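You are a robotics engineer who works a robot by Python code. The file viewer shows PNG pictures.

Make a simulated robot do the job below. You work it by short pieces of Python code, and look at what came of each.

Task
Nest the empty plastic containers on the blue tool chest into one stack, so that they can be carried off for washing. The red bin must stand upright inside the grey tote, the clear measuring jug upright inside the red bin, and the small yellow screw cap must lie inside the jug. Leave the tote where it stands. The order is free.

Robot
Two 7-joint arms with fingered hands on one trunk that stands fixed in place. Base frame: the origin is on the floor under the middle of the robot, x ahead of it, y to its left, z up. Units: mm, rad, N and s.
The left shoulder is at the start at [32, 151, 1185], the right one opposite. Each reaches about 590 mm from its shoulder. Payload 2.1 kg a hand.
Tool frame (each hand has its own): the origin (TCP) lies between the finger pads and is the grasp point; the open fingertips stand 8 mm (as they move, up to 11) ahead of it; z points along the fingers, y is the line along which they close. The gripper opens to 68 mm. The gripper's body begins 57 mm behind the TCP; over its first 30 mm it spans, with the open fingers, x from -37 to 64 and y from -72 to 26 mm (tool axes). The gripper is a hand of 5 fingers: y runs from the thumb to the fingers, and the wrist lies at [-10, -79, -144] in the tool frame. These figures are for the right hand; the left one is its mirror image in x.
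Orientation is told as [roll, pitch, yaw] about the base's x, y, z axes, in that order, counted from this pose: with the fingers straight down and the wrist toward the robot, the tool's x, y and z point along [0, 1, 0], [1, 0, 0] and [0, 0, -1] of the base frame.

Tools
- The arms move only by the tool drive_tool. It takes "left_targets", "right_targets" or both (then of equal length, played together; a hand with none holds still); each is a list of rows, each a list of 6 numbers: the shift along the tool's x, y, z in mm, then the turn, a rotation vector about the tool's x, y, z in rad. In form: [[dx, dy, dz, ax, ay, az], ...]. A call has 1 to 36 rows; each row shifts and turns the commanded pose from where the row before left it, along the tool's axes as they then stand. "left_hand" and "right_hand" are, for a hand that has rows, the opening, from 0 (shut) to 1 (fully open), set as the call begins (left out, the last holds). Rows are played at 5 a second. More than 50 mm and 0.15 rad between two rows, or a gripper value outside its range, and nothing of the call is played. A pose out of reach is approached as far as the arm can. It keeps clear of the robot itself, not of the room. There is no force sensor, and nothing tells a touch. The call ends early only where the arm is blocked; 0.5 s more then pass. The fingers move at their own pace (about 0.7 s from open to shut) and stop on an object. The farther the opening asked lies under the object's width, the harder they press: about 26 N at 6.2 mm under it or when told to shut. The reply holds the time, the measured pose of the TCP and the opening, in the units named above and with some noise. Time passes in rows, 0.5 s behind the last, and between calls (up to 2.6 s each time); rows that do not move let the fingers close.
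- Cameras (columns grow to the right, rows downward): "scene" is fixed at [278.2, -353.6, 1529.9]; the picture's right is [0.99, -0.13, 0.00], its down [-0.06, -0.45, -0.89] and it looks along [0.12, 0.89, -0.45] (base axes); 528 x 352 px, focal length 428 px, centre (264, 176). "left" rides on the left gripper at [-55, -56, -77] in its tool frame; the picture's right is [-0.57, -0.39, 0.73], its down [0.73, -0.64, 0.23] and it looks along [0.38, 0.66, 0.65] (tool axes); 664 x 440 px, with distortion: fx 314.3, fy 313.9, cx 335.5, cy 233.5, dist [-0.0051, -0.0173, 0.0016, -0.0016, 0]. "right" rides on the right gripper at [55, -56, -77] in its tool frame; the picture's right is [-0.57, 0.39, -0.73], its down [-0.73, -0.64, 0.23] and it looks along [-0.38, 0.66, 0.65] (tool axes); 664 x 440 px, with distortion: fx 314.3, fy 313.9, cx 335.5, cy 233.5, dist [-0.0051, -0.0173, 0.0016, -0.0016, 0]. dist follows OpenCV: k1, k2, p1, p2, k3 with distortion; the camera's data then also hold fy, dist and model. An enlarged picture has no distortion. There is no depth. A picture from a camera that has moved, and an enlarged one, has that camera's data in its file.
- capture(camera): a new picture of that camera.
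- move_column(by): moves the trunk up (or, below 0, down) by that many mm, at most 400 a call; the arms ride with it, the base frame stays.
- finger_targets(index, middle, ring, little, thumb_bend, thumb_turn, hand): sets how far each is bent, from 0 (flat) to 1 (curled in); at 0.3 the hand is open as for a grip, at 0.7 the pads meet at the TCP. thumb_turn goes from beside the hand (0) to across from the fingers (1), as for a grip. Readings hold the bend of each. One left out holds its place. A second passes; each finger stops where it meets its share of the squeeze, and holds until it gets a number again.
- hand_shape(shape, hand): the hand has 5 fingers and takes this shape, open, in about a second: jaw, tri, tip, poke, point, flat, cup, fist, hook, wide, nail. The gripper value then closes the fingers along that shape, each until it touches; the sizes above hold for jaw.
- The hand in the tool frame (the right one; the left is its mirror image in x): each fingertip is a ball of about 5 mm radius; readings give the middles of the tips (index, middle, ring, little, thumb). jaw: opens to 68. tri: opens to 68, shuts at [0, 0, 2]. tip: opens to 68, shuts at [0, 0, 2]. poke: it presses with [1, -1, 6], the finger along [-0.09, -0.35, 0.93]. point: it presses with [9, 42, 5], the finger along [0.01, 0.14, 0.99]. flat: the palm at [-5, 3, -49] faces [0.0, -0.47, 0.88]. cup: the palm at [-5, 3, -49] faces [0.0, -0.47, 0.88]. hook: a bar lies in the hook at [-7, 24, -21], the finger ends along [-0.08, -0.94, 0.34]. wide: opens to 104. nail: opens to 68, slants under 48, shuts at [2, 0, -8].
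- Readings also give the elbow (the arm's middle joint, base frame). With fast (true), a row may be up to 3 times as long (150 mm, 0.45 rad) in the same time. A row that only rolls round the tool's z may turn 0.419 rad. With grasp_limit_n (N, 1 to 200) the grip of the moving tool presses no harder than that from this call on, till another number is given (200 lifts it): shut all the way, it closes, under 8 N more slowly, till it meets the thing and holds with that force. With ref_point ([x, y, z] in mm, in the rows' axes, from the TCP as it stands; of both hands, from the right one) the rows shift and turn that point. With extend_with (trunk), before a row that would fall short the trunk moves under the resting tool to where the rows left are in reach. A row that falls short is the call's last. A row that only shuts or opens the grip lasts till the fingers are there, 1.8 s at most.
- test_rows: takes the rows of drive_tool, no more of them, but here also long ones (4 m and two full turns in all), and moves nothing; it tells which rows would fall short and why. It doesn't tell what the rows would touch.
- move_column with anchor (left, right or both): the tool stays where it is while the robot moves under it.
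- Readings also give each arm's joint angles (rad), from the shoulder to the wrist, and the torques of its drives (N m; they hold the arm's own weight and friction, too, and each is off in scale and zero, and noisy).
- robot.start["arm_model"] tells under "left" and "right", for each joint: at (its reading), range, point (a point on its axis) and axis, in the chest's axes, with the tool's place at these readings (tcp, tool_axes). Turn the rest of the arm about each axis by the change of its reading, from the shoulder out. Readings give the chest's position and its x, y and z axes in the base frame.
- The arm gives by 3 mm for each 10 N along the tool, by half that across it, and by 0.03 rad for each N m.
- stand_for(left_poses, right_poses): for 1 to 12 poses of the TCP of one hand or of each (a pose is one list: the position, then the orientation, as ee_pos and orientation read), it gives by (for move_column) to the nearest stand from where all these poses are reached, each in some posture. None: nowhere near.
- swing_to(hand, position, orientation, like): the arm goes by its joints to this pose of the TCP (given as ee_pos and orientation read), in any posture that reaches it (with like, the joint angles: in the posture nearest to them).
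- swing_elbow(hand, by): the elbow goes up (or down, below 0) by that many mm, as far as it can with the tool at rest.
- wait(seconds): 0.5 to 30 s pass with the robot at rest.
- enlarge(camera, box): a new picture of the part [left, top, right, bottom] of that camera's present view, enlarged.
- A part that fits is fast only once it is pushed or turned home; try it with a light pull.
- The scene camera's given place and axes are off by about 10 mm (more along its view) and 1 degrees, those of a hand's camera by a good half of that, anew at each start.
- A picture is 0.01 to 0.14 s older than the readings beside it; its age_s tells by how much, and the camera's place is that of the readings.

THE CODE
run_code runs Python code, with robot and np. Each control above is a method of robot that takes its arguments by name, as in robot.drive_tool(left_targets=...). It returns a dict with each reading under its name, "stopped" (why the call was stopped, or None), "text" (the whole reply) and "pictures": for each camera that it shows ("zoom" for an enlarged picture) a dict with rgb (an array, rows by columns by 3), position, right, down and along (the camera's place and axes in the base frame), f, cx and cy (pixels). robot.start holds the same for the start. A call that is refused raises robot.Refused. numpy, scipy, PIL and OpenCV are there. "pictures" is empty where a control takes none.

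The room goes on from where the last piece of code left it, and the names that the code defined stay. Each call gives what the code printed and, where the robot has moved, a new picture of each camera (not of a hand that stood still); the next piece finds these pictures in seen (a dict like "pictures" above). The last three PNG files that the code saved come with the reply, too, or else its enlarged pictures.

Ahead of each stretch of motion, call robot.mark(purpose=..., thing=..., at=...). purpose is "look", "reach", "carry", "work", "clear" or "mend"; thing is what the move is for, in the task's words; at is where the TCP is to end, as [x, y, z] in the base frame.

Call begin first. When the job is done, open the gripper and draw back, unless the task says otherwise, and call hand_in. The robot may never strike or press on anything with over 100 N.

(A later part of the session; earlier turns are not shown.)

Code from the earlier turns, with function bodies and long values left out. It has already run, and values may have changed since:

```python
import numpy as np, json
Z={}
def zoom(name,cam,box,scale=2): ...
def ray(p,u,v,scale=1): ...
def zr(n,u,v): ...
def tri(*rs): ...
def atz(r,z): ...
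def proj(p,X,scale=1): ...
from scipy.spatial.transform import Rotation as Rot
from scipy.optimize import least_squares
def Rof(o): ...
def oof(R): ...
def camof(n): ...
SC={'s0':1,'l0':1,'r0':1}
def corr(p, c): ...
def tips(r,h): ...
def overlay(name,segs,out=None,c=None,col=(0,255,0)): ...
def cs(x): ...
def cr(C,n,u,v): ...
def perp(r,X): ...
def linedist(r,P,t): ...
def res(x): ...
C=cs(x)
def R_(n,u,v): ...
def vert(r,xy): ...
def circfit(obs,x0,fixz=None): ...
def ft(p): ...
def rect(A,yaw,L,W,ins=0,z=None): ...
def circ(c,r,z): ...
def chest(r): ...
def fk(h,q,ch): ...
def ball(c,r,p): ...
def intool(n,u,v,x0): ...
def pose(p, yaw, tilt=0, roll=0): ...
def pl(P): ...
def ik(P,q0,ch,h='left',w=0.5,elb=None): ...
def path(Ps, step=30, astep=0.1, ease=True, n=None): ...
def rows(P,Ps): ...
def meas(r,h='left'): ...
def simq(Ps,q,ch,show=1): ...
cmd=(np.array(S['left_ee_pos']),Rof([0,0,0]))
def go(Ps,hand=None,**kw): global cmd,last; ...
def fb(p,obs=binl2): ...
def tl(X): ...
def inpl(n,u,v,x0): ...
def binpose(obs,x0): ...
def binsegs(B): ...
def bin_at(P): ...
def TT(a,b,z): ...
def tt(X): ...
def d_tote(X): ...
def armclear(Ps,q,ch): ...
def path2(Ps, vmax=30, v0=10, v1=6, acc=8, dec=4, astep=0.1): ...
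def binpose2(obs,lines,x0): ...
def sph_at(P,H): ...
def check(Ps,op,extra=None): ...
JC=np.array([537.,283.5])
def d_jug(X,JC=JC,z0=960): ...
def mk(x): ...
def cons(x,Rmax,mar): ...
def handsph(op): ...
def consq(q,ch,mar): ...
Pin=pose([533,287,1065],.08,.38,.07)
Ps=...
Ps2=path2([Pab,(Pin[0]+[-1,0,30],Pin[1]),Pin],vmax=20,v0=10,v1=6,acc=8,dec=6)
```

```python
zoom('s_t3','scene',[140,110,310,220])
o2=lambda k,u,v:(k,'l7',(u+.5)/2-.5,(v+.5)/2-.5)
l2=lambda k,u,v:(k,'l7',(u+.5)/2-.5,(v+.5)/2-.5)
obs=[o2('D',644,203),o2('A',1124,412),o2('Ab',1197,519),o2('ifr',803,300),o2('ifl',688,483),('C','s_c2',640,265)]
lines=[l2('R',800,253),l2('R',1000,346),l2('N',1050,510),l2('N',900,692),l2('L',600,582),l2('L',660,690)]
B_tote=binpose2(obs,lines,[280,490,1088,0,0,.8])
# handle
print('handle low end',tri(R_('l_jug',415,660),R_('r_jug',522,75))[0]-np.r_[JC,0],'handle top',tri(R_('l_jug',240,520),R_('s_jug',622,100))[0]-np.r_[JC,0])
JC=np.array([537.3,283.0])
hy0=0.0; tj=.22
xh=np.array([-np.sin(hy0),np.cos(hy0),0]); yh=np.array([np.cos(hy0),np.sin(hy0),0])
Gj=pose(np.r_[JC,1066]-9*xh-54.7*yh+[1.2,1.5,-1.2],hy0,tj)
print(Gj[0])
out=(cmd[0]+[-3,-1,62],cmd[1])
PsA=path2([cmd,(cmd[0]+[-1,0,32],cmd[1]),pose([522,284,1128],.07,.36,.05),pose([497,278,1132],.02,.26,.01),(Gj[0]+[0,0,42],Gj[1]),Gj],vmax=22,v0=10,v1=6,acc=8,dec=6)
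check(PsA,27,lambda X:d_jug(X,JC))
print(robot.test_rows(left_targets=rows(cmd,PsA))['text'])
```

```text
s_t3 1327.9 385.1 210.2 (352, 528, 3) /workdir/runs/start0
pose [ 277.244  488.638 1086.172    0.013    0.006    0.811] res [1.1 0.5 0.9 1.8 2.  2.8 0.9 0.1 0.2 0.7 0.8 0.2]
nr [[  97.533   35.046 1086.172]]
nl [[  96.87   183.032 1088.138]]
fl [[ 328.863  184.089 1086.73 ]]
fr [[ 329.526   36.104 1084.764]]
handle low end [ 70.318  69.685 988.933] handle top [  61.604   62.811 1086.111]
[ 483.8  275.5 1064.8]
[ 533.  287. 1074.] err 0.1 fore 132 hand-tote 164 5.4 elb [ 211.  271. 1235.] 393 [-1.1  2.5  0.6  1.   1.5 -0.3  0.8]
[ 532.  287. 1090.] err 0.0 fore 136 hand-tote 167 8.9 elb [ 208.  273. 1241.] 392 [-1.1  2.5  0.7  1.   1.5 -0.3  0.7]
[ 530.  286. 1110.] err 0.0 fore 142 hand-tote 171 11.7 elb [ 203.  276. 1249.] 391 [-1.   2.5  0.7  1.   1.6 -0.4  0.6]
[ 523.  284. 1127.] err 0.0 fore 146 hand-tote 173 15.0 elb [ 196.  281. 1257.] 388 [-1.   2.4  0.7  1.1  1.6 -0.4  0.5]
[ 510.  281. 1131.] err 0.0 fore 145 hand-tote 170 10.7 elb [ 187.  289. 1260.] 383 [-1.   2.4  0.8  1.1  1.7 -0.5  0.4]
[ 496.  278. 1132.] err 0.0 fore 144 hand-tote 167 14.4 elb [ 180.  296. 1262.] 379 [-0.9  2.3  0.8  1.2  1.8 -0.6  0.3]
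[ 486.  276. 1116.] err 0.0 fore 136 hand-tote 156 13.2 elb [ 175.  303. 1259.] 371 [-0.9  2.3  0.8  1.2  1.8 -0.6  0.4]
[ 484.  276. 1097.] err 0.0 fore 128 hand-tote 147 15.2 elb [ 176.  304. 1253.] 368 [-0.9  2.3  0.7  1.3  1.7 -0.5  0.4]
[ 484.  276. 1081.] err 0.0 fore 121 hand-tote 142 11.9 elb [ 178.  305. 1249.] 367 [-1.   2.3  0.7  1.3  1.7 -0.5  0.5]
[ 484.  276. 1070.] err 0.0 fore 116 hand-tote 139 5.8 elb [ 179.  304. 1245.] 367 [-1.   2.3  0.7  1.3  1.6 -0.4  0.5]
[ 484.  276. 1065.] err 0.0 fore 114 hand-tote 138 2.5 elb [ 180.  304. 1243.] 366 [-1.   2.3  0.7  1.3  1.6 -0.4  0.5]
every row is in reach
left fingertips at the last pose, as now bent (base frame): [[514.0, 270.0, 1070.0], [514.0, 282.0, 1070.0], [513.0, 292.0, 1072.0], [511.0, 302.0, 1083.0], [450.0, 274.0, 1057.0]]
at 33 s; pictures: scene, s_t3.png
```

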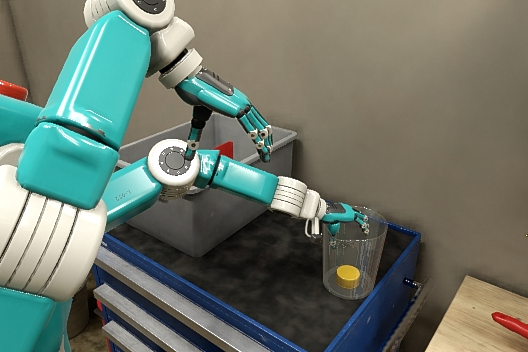

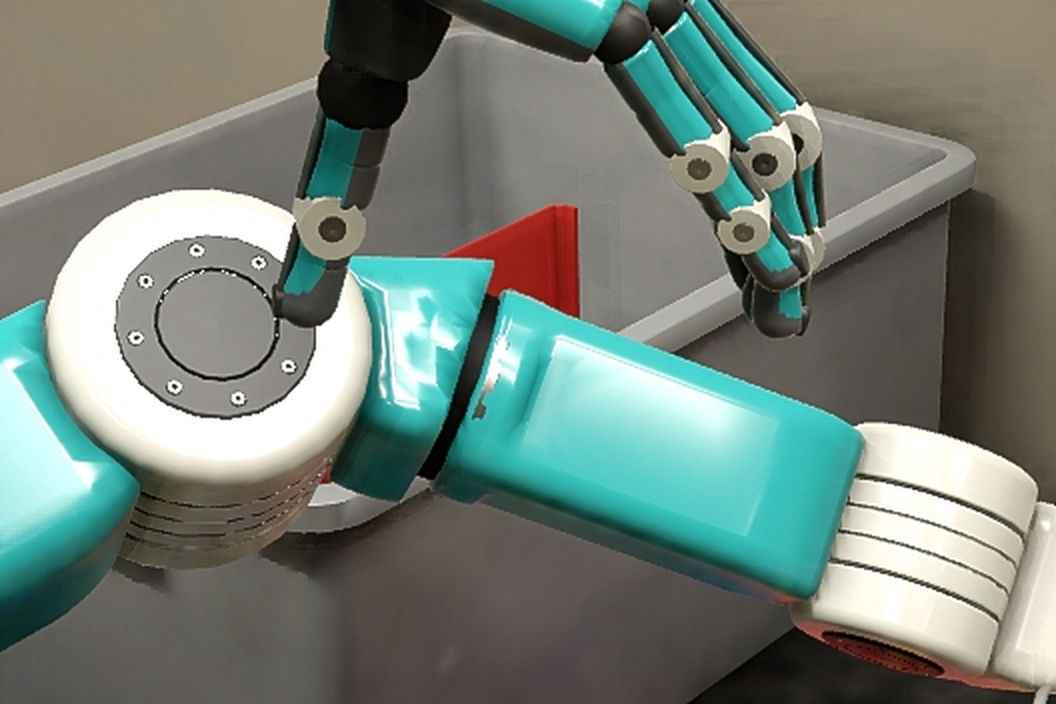

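```python
hy0=0.12; tj=.22
xh=np.array([-np.sin(hy0),np.cos(hy0),0]); yh=np.array([np.cos(hy0),np.sin(hy0),0])
gj=np.r_[JC,1068]-9*xh-55*yh
Gj=pose(gj+[1.2,1.5,-1.2],hy0,tj)
H=handsph(25); d=d_jug(sph_at(pose(gj,hy0,tj),H),JC)-H[:,3]; print(H[np.argsort(d)[:3]],np.sort(d)[:3])
PsA=path2([cmd,(cmd[0]+[-1,0,32],cmd[1]),pose([522,283,1129],.09,.36,.05),pose([498,274,1133],.11,.26,.01),(Gj[0]+[0,0,42],Gj[1]),Gj],vmax=22,v0=10,v1=6,acc=8,dec=6)
Gm=pose(gj,hy0,tj)
def jugcloud():
    pts=[circ([0,0],51+8.5*t,143*t) for t in np.linspace(0,1,12)]
    hd=np.array([.707,.707,0]);hn=np.array([-.707,.707,0])
    for rr,zz in [(105,25),(103,50),(101,75),(99,100),(97,125),(80,135)]:
        pts.append([rr*hd+s*10*hn+[0,0,zz] for s in(-1,0,1)])
    pts.append([-71*hd+[0,0,141]]); pts.append([[0,0,0],[25,0,0],[-25,0,0],[0,25,0],[0,-25,0]])
    return np.concatenate(pts)
JP=jugcloud(); Jt=(Gm[1].T@(np.r_[JC,960]-Gm[0]),Gm[1].T)
def jug_at(P): return P[0]+P[1]@Jt[0],P[1]@Jt[1]
def d_bin(X):
    q=(np.atleast_2d(X)-B_tote[0])@Rot.from_euler('z',.811).as_matrix(); best=np.full(len(q),1e9)
    for b in [((-2,3),(-2,150),(-123,0)),((0,10),(5,143),(-22,-8)),((226,234),(-2,150),(-123,-55)),((-2,234),(-2,3),(-123,0)),((-2,234),(145,150),(-123,0))]:
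        b=np.array(b,float); best=np.minimum(best,np.linalg.norm(np.maximum(0,np.maximum(b[:,0]-q,q-b[:,1])),axis=1))
    return best
def tcp_for(a,b,z,yaw,tilt):
    R=pose([0,0,0],yaw,tilt)[1]; return (TT(a,b,z)-R@Jt[0],R)   # jug bottom centre at a,b,z
fy=.56
W=[Gj,(Gj[0]+[-4,2,40],Gj[1]),tcp_for(112,-255,1085,.2,.25),tcp_for(110,-150,1165,.35,.25),tcp_for(130,-20,1172,.48,.25),tcp_for(160,85,1160,fy,.25),tcp_for(183,108,1105,fy,.24),tcp_for(200,108,1030,fy,.22),tcp_for(203,108,968,fy,.22)]
PsB=path2(W,vmax=32,v0=8,v1=5,acc=8,dec=4)
def checkJ(Ps,q,ch,op=6):
    H=handsph(op)
    for P in Ps:
        q,e=ik(P,q,ch,w=2); pts=fk('left',q,ch)[2]; X=sph_at(P,H); j=jug_at(P); Y=j[0]+JP@j[1].T
        print(np.round(tt(j[0])[0]),'err',round(e,1),'fore',round(d_tote(np.linspace(pts[3],pts[5],30)).min()),'hand',round((d_tote(X)-H[:,3]).min()),round((d_bin(X)-H[:,3]).min()),'jug',round(d_tote(Y).min()),round(d_bin(Y).min()),round(np.linalg.norm(pts[5]-pts[1])),np.round(q,1))
q=np.array(last['left_joint angles'])
for P in PsA: q,e=ik(P,q,chest(last),w=2)
checkJ(PsB,q,chest(last),20)
print(len(PsA),len(PsB))
print(robot.test_rows(left_targets=rows(cmd,PsA[1::2]+[Gj]+PsB))['text'])
```

```text
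[[ 30.   23.  -33.    7.5]
 [ 30.   18.  -43.    7. ]
 [ -9.   23.  -41.    7. ]] [4.133 4.377 7.721]
[ 131. -294.  967.] err 0.0 fore 133 hand 153 227 jug 221 269 360 [-0.9  2.4  0.6  1.3  1.4 -0.5  0.9]
[ 131. -293.  983.] err 0.0 fore 139 hand 156 230 jug 219 268 360 [-0.9  2.3  0.6  1.3  1.5 -0.5  0.8]
[ 129. -289. 1006.] err 0.0 fore 148 hand 161 236 jug 216 266 360 [-0.8  2.3  0.7  1.4  1.6 -0.6  0.7]
[ 125. -280. 1036.] err 0.0 fore 161 hand 167 244 jug 208 258 354 [-0.7  2.3  0.7  1.4  1.6 -0.7  0.7]
[ 118. -267. 1065.] err 0.0 fore 174 hand 170 253 jug 196 247 345 [-0.6  2.3  0.6  1.5  1.6 -0.8  0.8]
[ 110. -251. 1091.] err 0.0 fore 188 hand 176 264 jug 181 233 340 [-0.5  2.2  0.6  1.5  1.6 -0.9  0.8]
[ 107. -230. 1116.] err 0.0 fore 200 hand 183 263 jug 163 214 339 [-0.4  2.2  0.6  1.5  1.6 -1.   0.7]
[ 107. -206. 1138.] err 0.0 fore 210 hand 181 257 jug 140 195 341 [-0.3  2.2  0.6  1.5  1.6 -1.   0.7]
[ 108. -178. 1156.] err 0.0 fore 215 hand 172 250 jug 114 174 344 [-0.2  2.1  0.6  1.5  1.6 -1.1  0.6]
[ 110. -146. 1165.] err 0.0 fore 213 hand 158 236 jug 85 150 344 [-0.1  2.1  0.6  1.5  1.6 -1.2  0.6]
[ 113. -113. 1168.] err 0.0 fore 206 hand 142 220 jug 55 125 344 [-0.   2.   0.6  1.5  1.6 -1.3  0.5]
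[ 118.  -80. 1170.] err 0.0 fore 199 hand 131 206 jug 33 104 347 [ 0.1  1.9  0.6  1.5  1.5 -1.4  0.4]
[ 124.  -47. 1172.] err 0.0 fore 192 hand 125 194 jug 30 90 353 [ 0.2  1.9  0.6  1.4  1.5 -1.4  0.4]
[ 131.  -15. 1172.] err 0.0 fore 186 hand 125 186 jug 30 85 361 [ 0.2  1.8  0.5  1.3  1.4 -1.5  0.3]
[ 137.   18. 1171.] err 0.0 fore 182 hand 127 181 jug 29 83 370 [ 0.3  1.8  0.5  1.3  1.4 -1.5  0.2]
[ 144.   50. 1168.] err 0.0 fore 179 hand 135 177 jug 28 80 380 [ 0.3  1.8  0.5  1.1  1.3 -1.5  0. ]
[ 156.   80. 1162.] err 0.0 fore 180 hand 138 170 jug 36 74 395 [ 0.3  1.8  0.5  1.   1.4 -1.5 -0.1]
[ 172.   97. 1143.] err 0.0 fore 173 hand 133 150 jug 46 57 405 [ 0.2  1.8  0.6  0.8  1.4 -1.4 -0.2]
[ 181.  106. 1114.] err 0.0 fore 153 hand 122 121 jug 54 33 406 [ 0.2  1.7  0.5  0.8  1.4 -1.3 -0.3]
[ 188.  110. 1083.] err 0.0 fore 129 hand 108 92 jug 56 19 405 [ 0.3  1.6  0.6  0.8  1.3 -1.3 -0.3]
[ 196.  109. 1055.] err 0.0 fore 109 hand 89 67 jug 53 18 405 [ 0.3  1.6  0.5  0.8  1.3 -1.3 -0.3]
[ 200.  108. 1031.] err 0.0 fore 90 hand 73 47 jug 51 15 403 [ 0.3  1.5  0.6  0.9  1.2 -1.2 -0.3]
[ 201.  108. 1011.] err 0.0 fore 73 hand 60 32 jug 49 14 401 [ 0.2  1.4  0.7  0.9  1.1 -1.2 -0.3]
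[202. 108. 994.] err 0.0 fore 59 hand 52 21 jug 49 13 400 [ 0.2  1.3  0.7  0.9  1.1 -1.2 -0.4]
[203. 108. 981.] err 0.0 fore 48 hand 47 14 jug 49 12 399 [ 0.2  1.3  0.7  0.9  1.1 -1.2 -0.4]
[203. 108. 973.] err 0.0 fore 42 hand 41 9 jug 49 12 399 [ 0.2  1.3  0.7  0.9  1.1 -1.2 -0.4]
[203. 108. 968.] err 0.0 fore 38 hand 38 7 jug 49 11 399 [ 0.2  1.3  0.8  0.9  1.1 -1.2 -0.4]
10 27
every row is in reach
left fingertips at the last pose, as now bent (base frame): [[283.0, 590.0, 1081.0], [276.0, 600.0, 1081.0], [271.0, 608.0, 1083.0], [263.0, 616.0, 1093.0], [227.0, 560.0, 1068.0]]
at 33 s; pictures: scene
```

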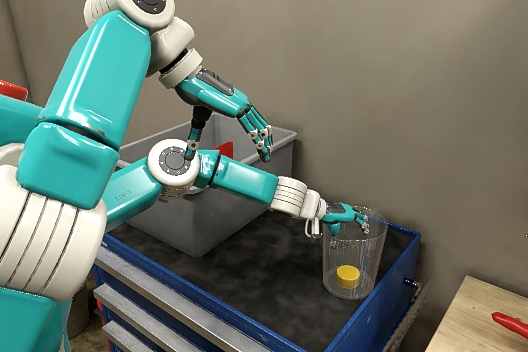

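```python
q=np.array(last['left_joint angles']); ch=chest(last)
for P in PsA+[(Gj[0]+[0,0,20],Gj[1])]: q,e=ik(P,q,ch,w=2)
for by in [80,120]:
    st_=(Gj[0]+[0,0,20+by],Gj[1])
    W=[st_,tcp_for(110,-225,1130,.25,.25),tcp_for(105,-130,1168,.36,.25),tcp_for(125,-20,1172,.48,.25),tcp_for(160,85,1160,fy,.25),tcp_for(190,108,1105,fy,.24),tcp_for(202,108,1030,fy,.22),tcp_for(203,108,968,fy,.22)]
    print(by); checkJ(path2(W,vmax=45,v0=20,v1=15,acc=20,dec=15),q,(ch[0]+[0,0,by],ch[1]),20)
```

```text
80
[ 126. -284. 1075.] err 0.0 fore 211 hand 190 269 jug 214 265 350 [-0.8  2.3  0.6  1.4  1.4 -0.6  0.9]
[ 118. -259. 1103.] err 0.0 fore 222 hand 190 275 jug 191 242 332 [-0.6  2.2  0.6  1.6  1.4 -0.7  0.9]
[ 110. -224. 1131.] err 0.0 fore 232 hand 192 266 jug 158 211 314 [-0.4  2.1  0.5  1.7  1.3 -0.8  0.9]
[ 105. -185. 1152.] err 0.0 fore 238 hand 173 252 jug 120 179 303 [-0.2  2.   0.5  1.8  1.3 -1.   0.9]
[ 104. -141. 1167.] err 0.0 fore 225 hand 155 235 jug 81 147 298 [-0.   1.8  0.5  1.8  1.3 -1.2  0.7]
[ 109.  -96. 1170.] err 0.0 fore 192 hand 136 214 jug 42 114 298 [ 0.1  1.6  0.6  1.8  1.2 -1.4  0.6]
[ 118.  -50. 1172.] err 0.0 fore 173 hand 126 197 jug 30 91 305 [ 0.1  1.4  0.7  1.8  1.1 -1.6  0.4]
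[ 128.   -7. 1172.] err 0.0 fore 166 hand 125 185 jug 30 84 319 [ 0.1  1.4  0.8  1.7  1.1 -1.6  0.3]
[ 139.   37. 1169.] err 0.0 fore 163 hand 131 179 jug 28 81 335 [ 0.1  1.3  1.   1.6  1.  -1.7  0.1]
[ 155.   78. 1162.] err 0.0 fore 164 hand 138 170 jug 36 75 359 [ 0.1  1.3  1.   1.4  1.  -1.6 -0.1]
[ 178.  100. 1136.] err 0.0 fore 160 hand 133 143 jug 49 52 381 [ 0.1  1.4  1.   1.1  1.  -1.4 -0.2]
[ 192.  109. 1096.] err 0.0 fore 141 hand 118 105 jug 55 22 390 [ 0.1  1.3  0.9  1.   1.  -1.3 -0.3]
[ 200.  108. 1053.] err 0.0 fore 116 hand 90 67 jug 52 17 396 [ 0.1  1.2  0.8  1.   1.  -1.2 -0.4]
[ 203.  108. 1010.] err 0.0 fore 85 hand 61 32 jug 49 14 399 [ 0.1  1.2  0.8  0.9  1.  -1.1 -0.4]
[203. 108. 981.] err 0.0 fore 64 hand 47 14 jug 49 12 402 [ 0.2  1.1  0.8  0.9  1.  -1.  -0.5]
[203. 108. 968.] err 0.0 fore 53 hand 38 7 jug 49 11 404 [ 0.2  1.1  0.8  0.8  1.  -1.  -0.5]
120
[ 124. -278. 1107.] err 0.0 fore 240 hand 206 286 jug 210 261 344 [-0.8  2.3  0.6  1.5  1.3 -0.6  1. ]
[ 114. -241. 1123.] err 0.0 fore 239 hand 194 274 jug 175 226 315 [-0.6  2.1  0.6  1.7  1.2 -0.7  1.1]
[ 106. -199. 1142.] err 0.0 fore 241 hand 179 255 jug 134 190 294 [-0.4  1.9  0.5  1.8  1.2 -0.9  1. ]
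[ 104. -157. 1162.] err 0.0 fore 238 hand 161 241 jug 94 158 285 [-0.2  1.7  0.5  1.9  1.2 -1.1  0.8]
[ 107. -110. 1169.] err 0.0 fore 207 hand 141 221 jug 54 124 282 [-0.2  1.5  0.7  1.9  1.1 -1.3  0.7]
[ 115.  -63. 1171.] err 0.0 fore 190 hand 128 201 jug 30 96 287 [-0.1  1.3  0.8  1.9  1.1 -1.5  0.5]
[ 126.  -17. 1172.] err 0.0 fore 184 hand 125 187 jug 30 85 301 [-0.1  1.3  1.   1.8  1.  -1.5  0.3]
[ 136.   28. 1170.] err 0.0 fore 182 hand 129 180 jug 29 82 318 [-0.1  1.2  1.1  1.7  1.  -1.5  0.1]
[ 151.   72. 1164.] err 0.0 fore 182 hand 137 172 jug 32 76 342 [-0.1  1.2  1.2  1.5  1.  -1.5 -0. ]
[ 176.   99. 1141.] err 0.0 fore 177 hand 135 148 jug 48 56 371 [-0.1  1.3  1.1  1.2  1.  -1.4 -0.2]
[ 191.  108. 1100.] err 0.0 fore 157 hand 120 109 jug 55 24 386 [-0.1  1.2  1.   1.1  1.1 -1.2 -0.3]
[ 200.  108. 1056.] err 0.0 fore 130 hand 92 69 jug 53 17 396 [-0.   1.2  0.8  1.   1.1 -1.1 -0.4]
[ 202.  108. 1012.] err 0.0 fore 98 hand 62 33 jug 49 14 403 [ 0.1  1.1  0.7  0.9  1.1 -0.9 -0.5]
[203. 108. 982.] err 0.0 fore 74 hand 48 15 jug 49 12 409 [ 0.1  1.1  0.7  0.8  1.1 -0.9 -0.6]
[203. 108. 968.] err 0.0 fore 63 hand 38 7 jug 49 11 413 [ 0.2  1.1  0.6  0.7  1.1 -0.8 -0.7]
at 33 s; pictures: none, as the robot has not moved
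```

```python
robot.mark(purpose='reach',thing='clear measuring jug',at=[float(a) for a in Gj[0]])
r=go(PsA,hand=0.6)
zoom('s_j4','scene',[270,150,420,310])
Z['l12']=robot.capture(camera='left')['pictures']['left'];SC['l12']=1
overlay('l12',[circ(JC,59,1103),circ(JC,50.6,960)],c=C['left'])
```

```text
t 35.5 stopped None pos [ 482.8  266.4 1067.2] ori [-0.006 -0.219  0.124] err [-2.173 -2.581  0.4  ] [-0.006  0.     0.003] open 40.4
 q [-0.899, 2.381, 0.534, 1.398, 1.365, -0.422, 1.009] elb [181.2, 292.1, 1267.2] chest [17.7, 2.0, 1186.2] [0.9983, -0.0001, -0.0584]
 tq [5.92, 1.07, 1.84, -1.05, -0.01, 0.17, 0.0] bend [0.46, 0.46, 0.45, 0.46, 0.48, 0.99] tips [[-4.3, 24.9, 2.8], [8.2, 25.1, 1.9], [17.6, 26.1, 1.1], [27.8, 25.8, -7.7], [0.3, -25.9, 1.8]]
s_j4 940.6 85.8 57.2 (352, 528, 3) /workdir/runs/start0
at 35 s; pictures: scene, left, s_j4.png, l12_o.png
```

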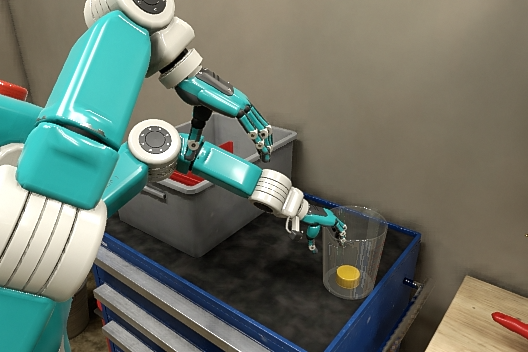

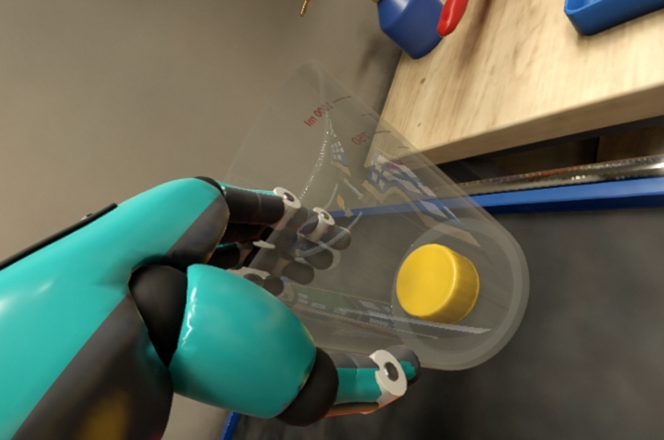

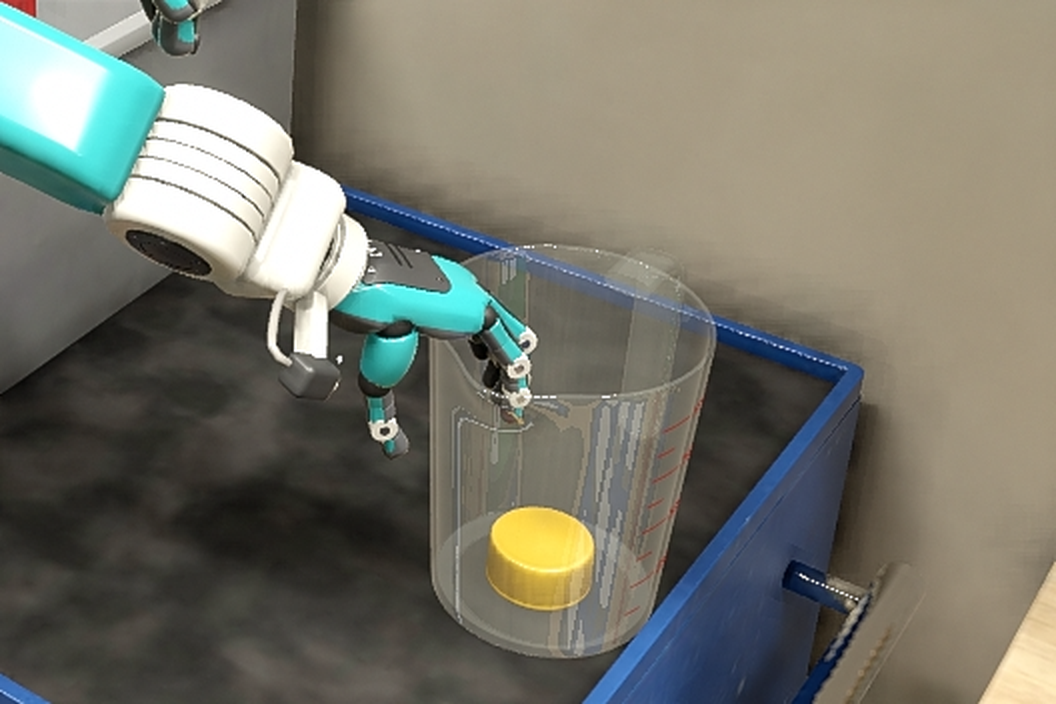

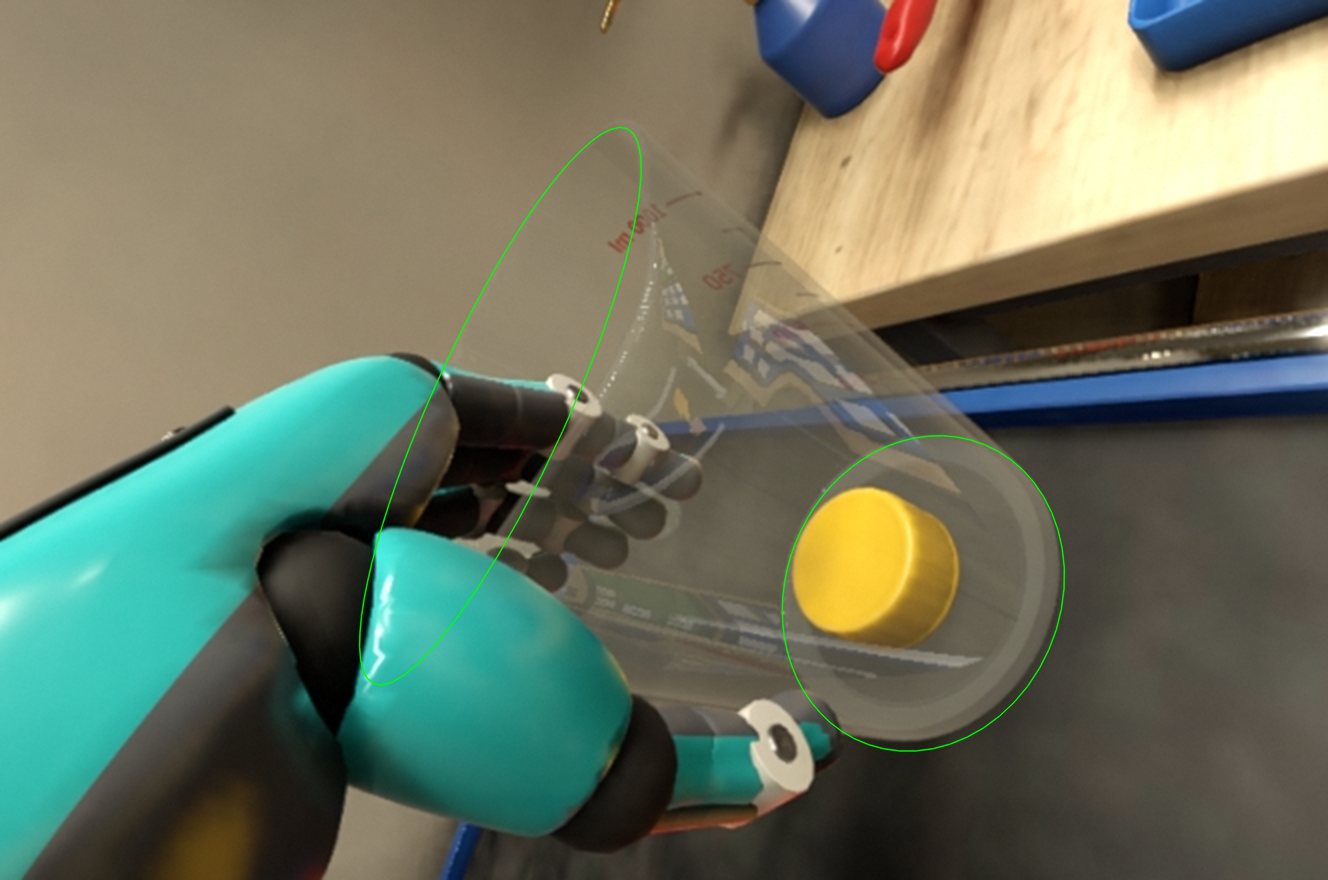

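```python
r=go([cmd],hand=0.0)
Z['l13']=robot.capture(camera='left')['pictures']['left'];SC['l13']=1
overlay('l13',[circ(JC,59,1103),circ(JC,50.6,960)],c=C['left'])
robot.mark(purpose='carry',thing='clear measuring jug',at=[float(a) for a in tcp_for(203,108,968,fy,.22)[0]])
r=go(path2([cmd,(cmd[0]+[-1,1,24],cmd[1])],vmax=12,v0=5,v1=6,acc=4,dec=4))
zoom('s_j5','scene',[270,150,420,310])
Z['l14']=robot.capture(camera='left')['pictures']['left'];SC['l14']=1
overlay('l14',[circ(JC+[-1,1],59,1127),circ(JC+[-1,1],50.6,984)],c=C['left'])
```

```text
t 38.0 stopped None pos [ 482.9  266.4 1067.2] ori [-0.006 -0.219  0.124] err [-2.073 -2.581  0.4  ] [-0.006  0.     0.003] open 0.1
 q [-0.899, 2.381, 0.534, 1.398, 1.368, -0.422, 1.005] elb [181.2, 292.1, 1267.2] chest [17.9, 2.1, 1186.2] [0.9983, -0.0001, -0.0585]
 tq [6.61, 1.72, 2.28, -1.49, 0.03, 0.11, -0.04] bend [0.7, 0.72, 0.73, 0.7, 0.68, 0.98] tips [[-4.1, 1.6, 2.9], [6.7, -0.2, 0.6], [18.2, -2.1, -1.6], [28.4, 6.0, -8.9], [-4.8, -4.0, 1.4]]
t 39.4 stopped None pos [ 482.9  267.8 1090.4] ori [-0.008 -0.217  0.124] err [-1.073 -2.181 -0.4  ] [-0.008  0.002  0.002] open 0.1
 q [-0.836, 2.37, 0.555, 1.389, 1.497, -0.482, 0.866] elb [172.3, 292.4, 1273.6] chest [17.9, 2.2, 1186.2] [0.9983, -0.0001, -0.0586]
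 tq [6.62, 2.07, 2.46, -1.51, -0.18, 0.3, 0.02] bend [0.7, 0.72, 0.72, 0.71, 0.68, 0.98] tips [[-4.1, 1.6, 2.9], [7.4, 0.5, 2.1], [17.8, -0.8, -0.4], [28.1, 4.3, -9.1], [-2.1, -5.2, 1.0]]
s_j5 940.6 85.8 57.2 (352, 528, 3) /workdir/runs/start0
at 39 s; pictures: scene, left, l13_o.png, s_j5.png, l14_o.png
```

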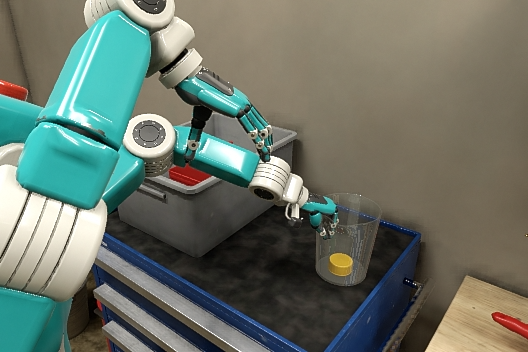

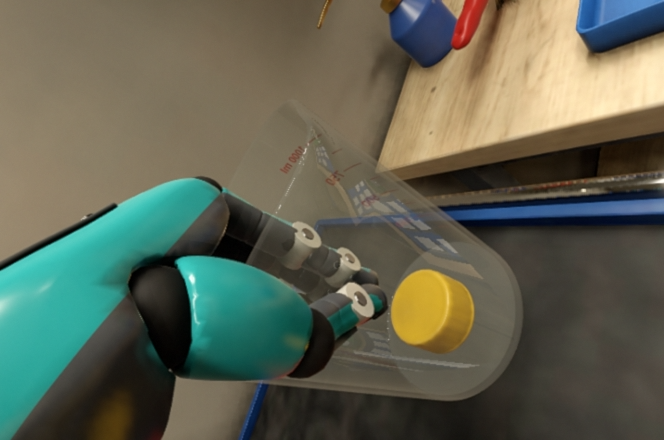

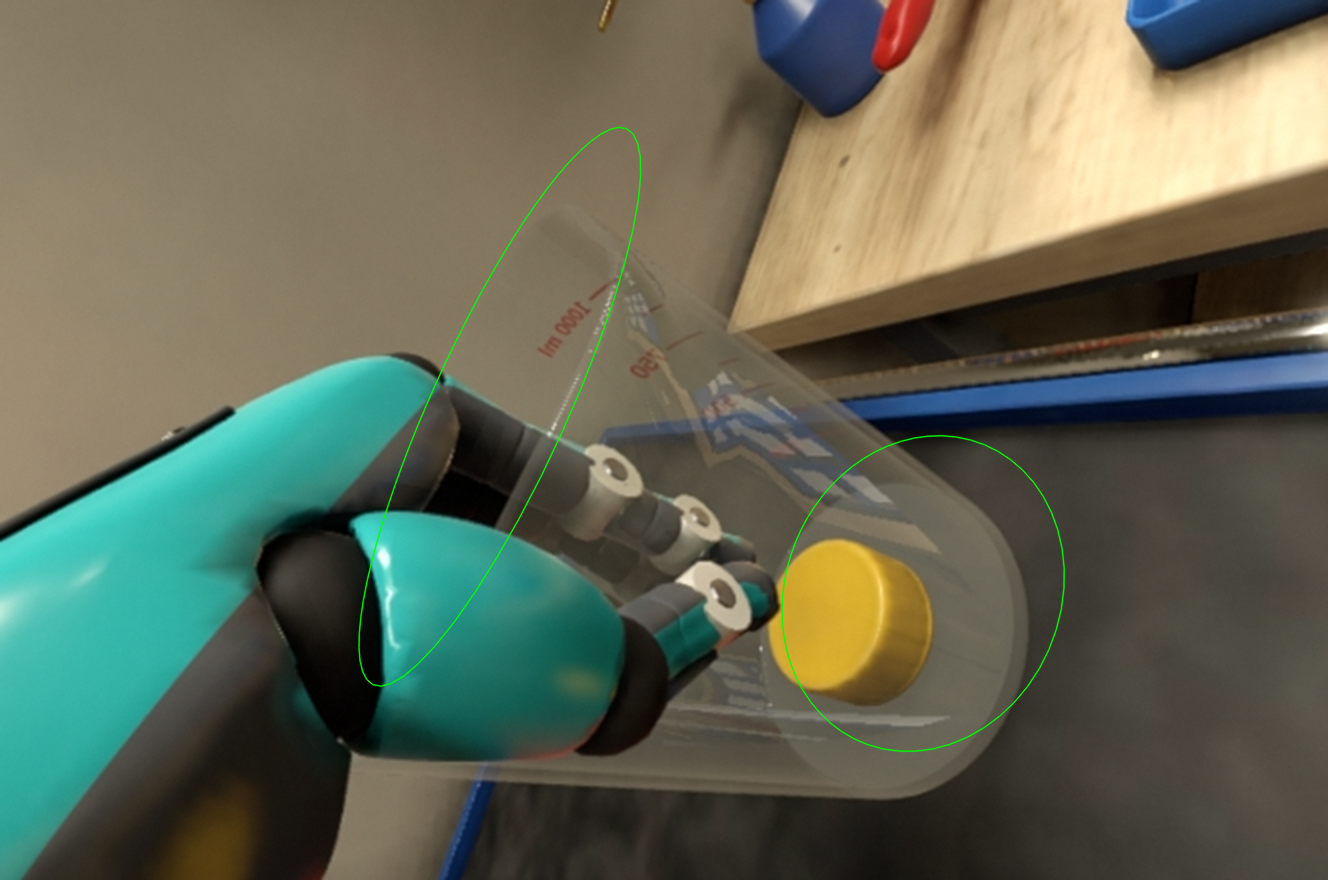

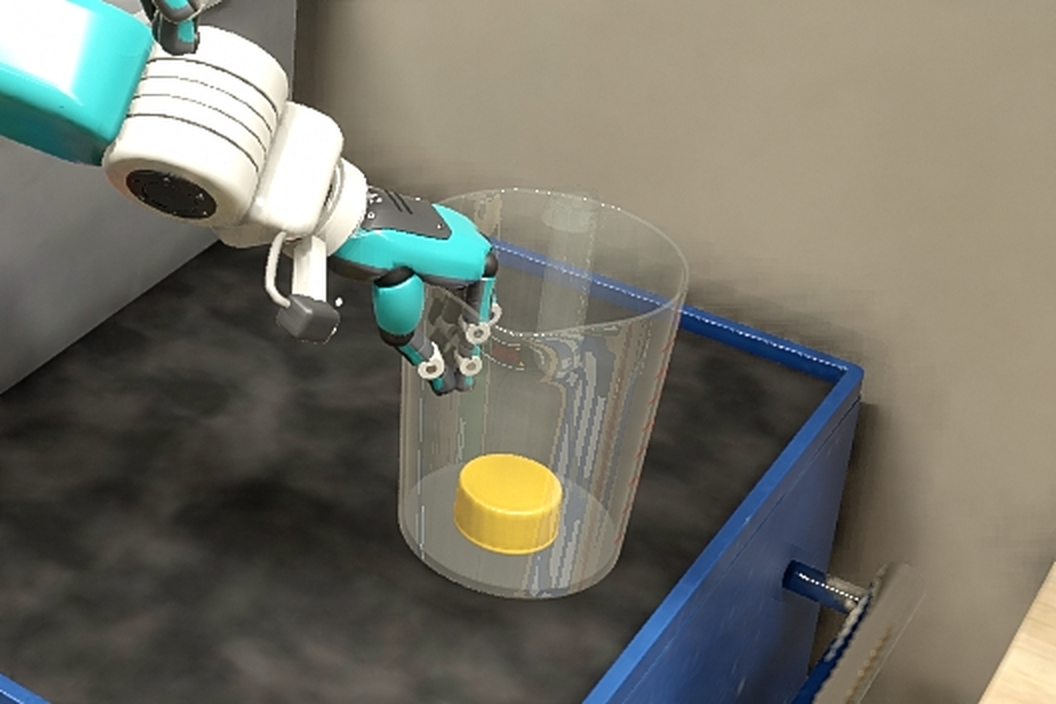

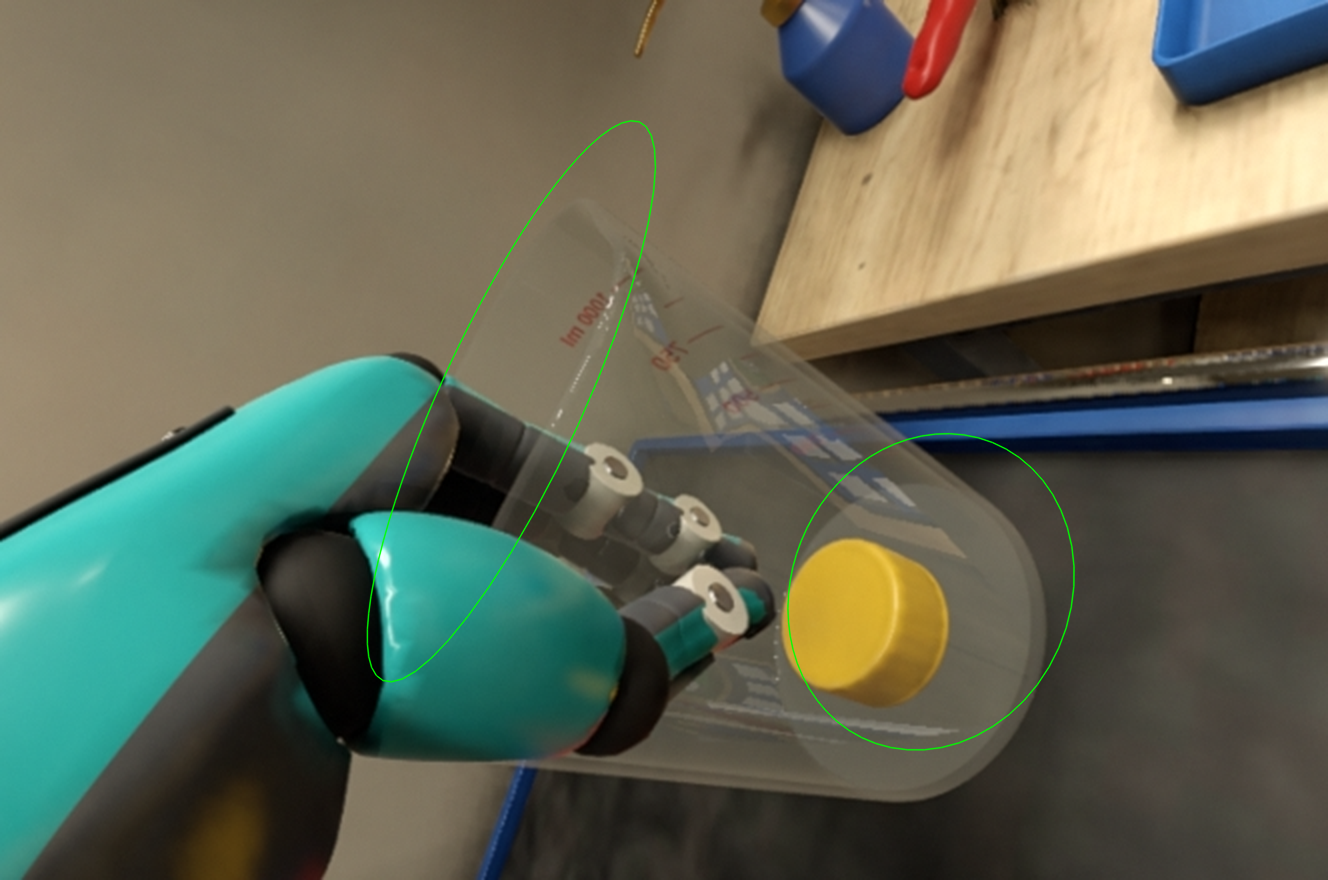

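```python
zoom('s_j6','scene',[305,180,395,295])
def jugfit(rim,bot,x0):
    def f(p):
        R=Rot.from_rotvec([p[3],p[4],0]).as_matrix(); out=[]
        for obs,rr,zz in [(rim,58.8,143),(bot,50.6,0)]:
            for n,u,v in obs:
                o,d=R_(n,u,v); o=R.T@(o-p[:3]); d=R.T@d
                t=np.linspace(0,2*np.pi,720,endpoint=False); Q=np.stack([rr*np.cos(t),rr*np.sin(t),zz+0*t],1)
                dist=np.linalg.norm(np.cross(Q-o,d),axis=1); i=dist.argmin()
                out.append(linedist((o,d),Q[i],np.array([-np.sin(t[i]),np.cos(t[i]),0])))
        return out
    s=least_squares(f,x0,x_scale=[1,1,1,.01,.01],diff_step=1e-4); print(s.x,np.round(s.fun,1)); return s.x[:3],Rot.from_rotvec([s.x[3],s.x[4],0]).as_matrix()
h2=lambda n,u,v:(n,(u+.5)/2-.5,(v+.5)/2-.5)
rim=[('s_j5',470,193),('s_j5',520,188),('s_j5',600,198),('s_j5',660,227),('s_j5',688,272),('s_j5',675,301),h2('l14',584,199),h2('l14',520,265),h2('l14',470,335)]
bot=[('s_j5',399,520),('s_j5',420,560),('s_j5',470,589),('s_j5',530,599),('s_j5',590,585),h2('l14',1046,630),h2('l14',1030,710),h2('l14',985,772),h2('l14',910,801),h2('l14',1025,550)]
J=jugfit(rim,bot,[528,295,984,0.001,0.001])
```

```text
s_j6 1308.7 0.8 -12.2 (352, 528, 3) /workdir/runs/start0
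[526.088 299.153 983.244   0.032   0.   ] [ 0.1  0.4 -0.5 -1.  -0.7  0.7 -0.5  0.2 -0.2 -2.4 -2.5 -1.4 -0.7  0.3
  0.8  1.   0.9  1.9  0.4]
at 39 s; pictures: s_j6.png
```

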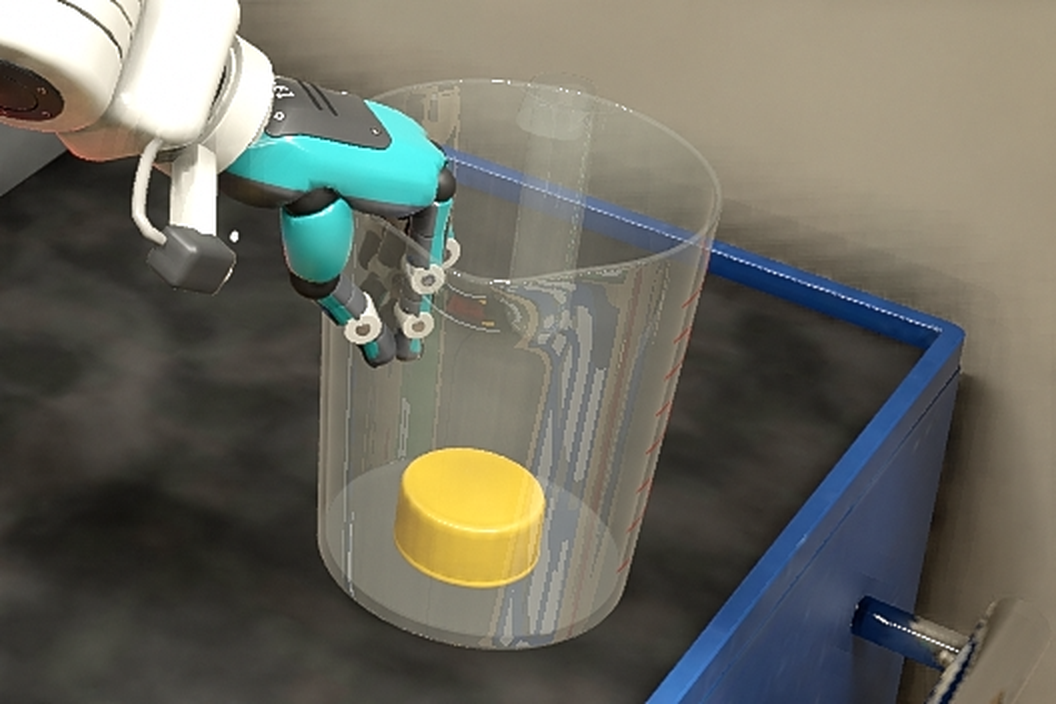

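```python
def handle(J,ang,prof,w=12):
    hd=np.array([np.cos(ang),np.sin(ang),0]);hn=np.array([-hd[1],hd[0],0])
    return [J[0]+np.array([r*hd+s*w*hn+[0,0,z] for r,z in prof])@J[1].T for s in(-1,1)]
prof=[(57,130),(75,135),(90,128),(96,112),(99,29)]
J0=(np.array([537,284,960.]),np.eye(3))
overlay('l_jug',handle(J0,.785,prof)+[circ([537,284],58.6,1103)],c=C['left'])
overlay('r_jug',handle(J0,.785,prof)+[circ([537,284],58.6,1103)],c=C['right'])
def ang_on(n,u,v,J,z):
    o,d=R_(n,u,v); o=J[1].T@(o-J[0]); d=J[1].T@d; X=o+d*(z-o[2])/d[2]; return round(np.arctan2(X[1],X[0]),3),round(np.hypot(X[0],X[1]),1)
print('before',ang_on('s_jug',600,118,J0,128),ang_on('s_jug',440,250,J0,141))
print('now',ang_on('s_j6',552,118,J,128),ang_on('s_j6',490,282,J,141))
overlay('s_j6',handle(J,1.14,prof)+[J[0]+circ([0,0],58.8,143)@J[1].T,J[0]+circ([0,0],50.6,0)@J[1].T],c=C['scene'])
pm,Rm=meas(last); print(Rm.T@(J[0]+J[1]@[0,0,107]-pm))
```

```text
before (np.float64(0.793), np.float64(67.0)) (np.float64(-2.342), np.float64(68.3))
now (np.float64(1.071), np.float64(61.8)) (np.float64(-2.018), np.float64(56.3))
[22.451 45.216 10.006]
at 39 s; pictures: l_jug_o.png, r_jug_o.png, s_j6_o.png
```

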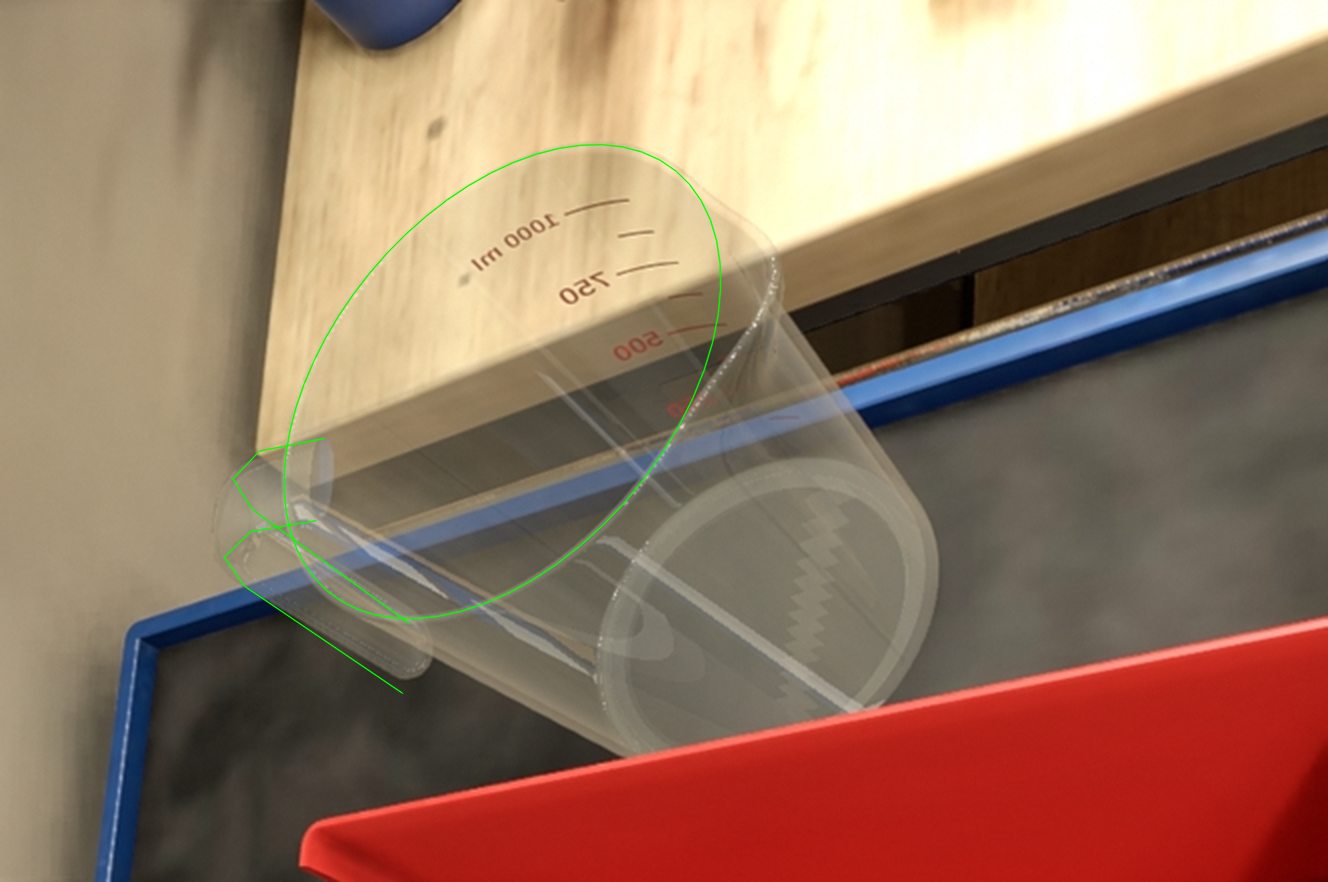

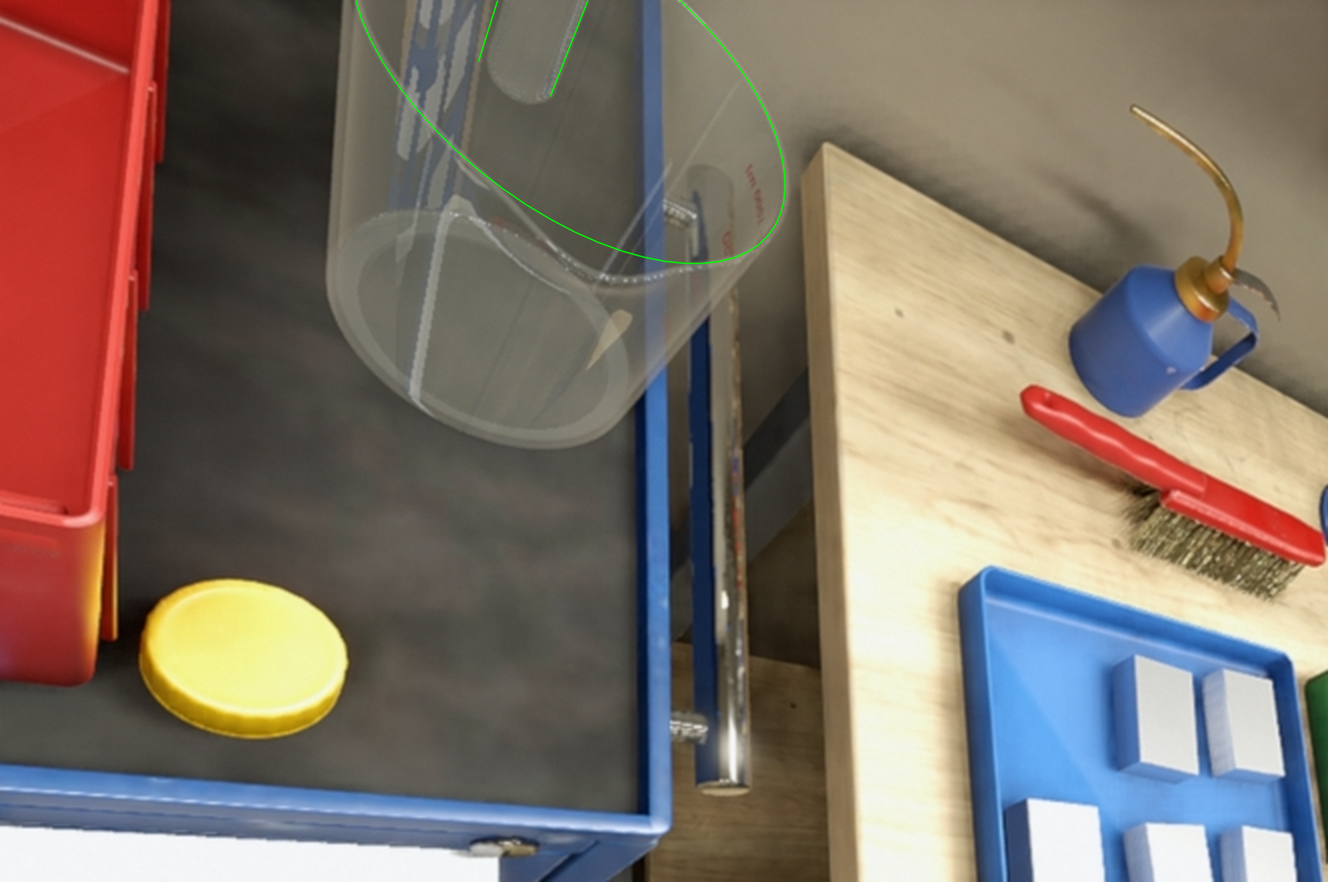

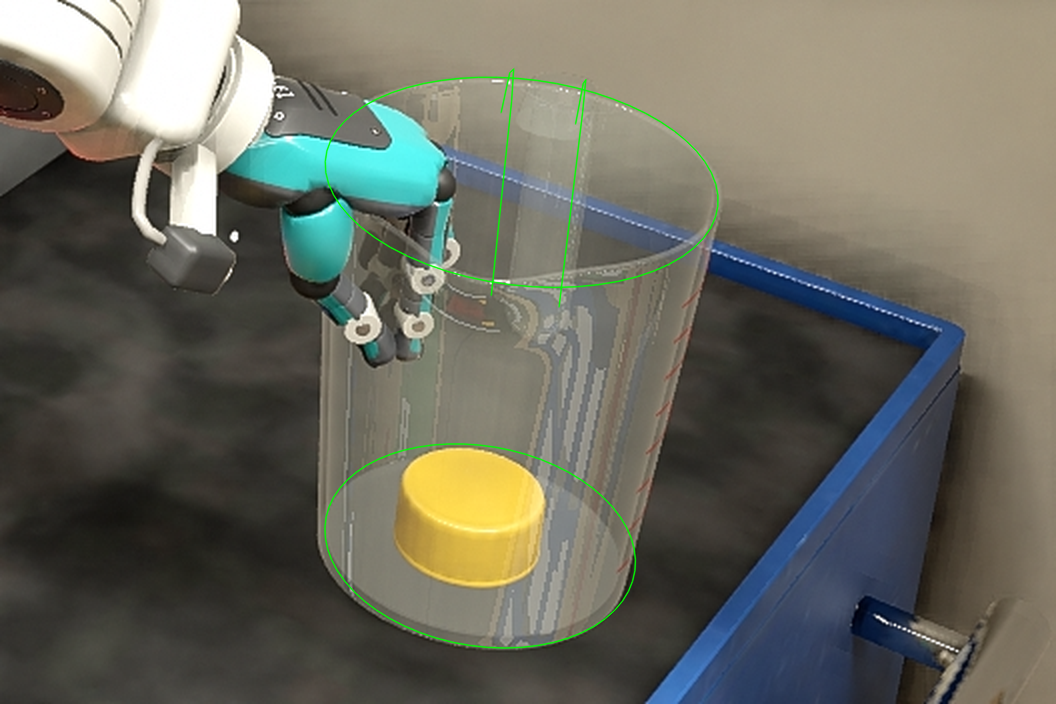

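```python
def jugfit(rim,bot,x0):
    t=np.linspace(0,2*np.pi,2880,endpoint=False)
    def f(p):
        R=Rot.from_rotvec([p[3]/100,p[4]/100,0]).as_matrix(); out=[]
        for obs,rr,zz in [(rim,59.3,143),(bot,50.6,0)]:
            Q=np.stack([rr*np.cos(t),rr*np.sin(t),zz+0*t],1)
            for r_ in obs:
                o,d=r_; o=R.T@(o-p[:3]); d=R.T@d
                i=np.linalg.norm(np.cross(Q-o,d),axis=1).argmin()
                out.append(linedist((o,d),Q[i],np.array([-np.sin(t[i]),np.cos(t[i]),0])))
        return np.array(out)
    rim=[R_(*o) for o in rim]; bot=[R_(*o) for o in bot]
    p=np.array(x0,float)
    for it in range(15):
        Jm=np.stack([(f(p+.3*e)-f(p-.3*e))/.6 for e in np.eye(5)],1); p=p-np.linalg.lstsq(Jm,f(p),rcond=None)[0]
    print(p,np.round(f(p),1)); return p[:3],Rot.from_rotvec([p[3]/100,p[4]/100,0]).as_matrix()
J=jugfit(rim,bot,[526,299,984,0,0])
print('now',ang_on('s_j6',552,118,J,128),ang_on('s_j6',540,260,J,45))
overlay('s_j6',handle(J,1.12,prof,10)+[J[0]+circ([0,0],59.3,143)@J[1].T,J[0]+circ([0,0],50.6,0)@J[1].T],c=C['scene'])
pm,Rm=meas(last); print(Rm.T@(J[0]+J[1]@[0,0,107]-pm))
```

```text
[526.229 299.232 982.979   3.027  -0.344] [ 0.2  0.5 -0.4 -0.9 -0.7  0.7 -0.6  0.2 -0.2 -2.5 -2.3 -1.2 -0.6  0.3
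  0.8  1.   1.   1.9  0.3]
now (np.float64(1.065), np.float64(62.1)) (np.float64(1.105), np.float64(102.8))
[22.747 44.936 10.207]
at 39 s; pictures: s_j6_o.png
```

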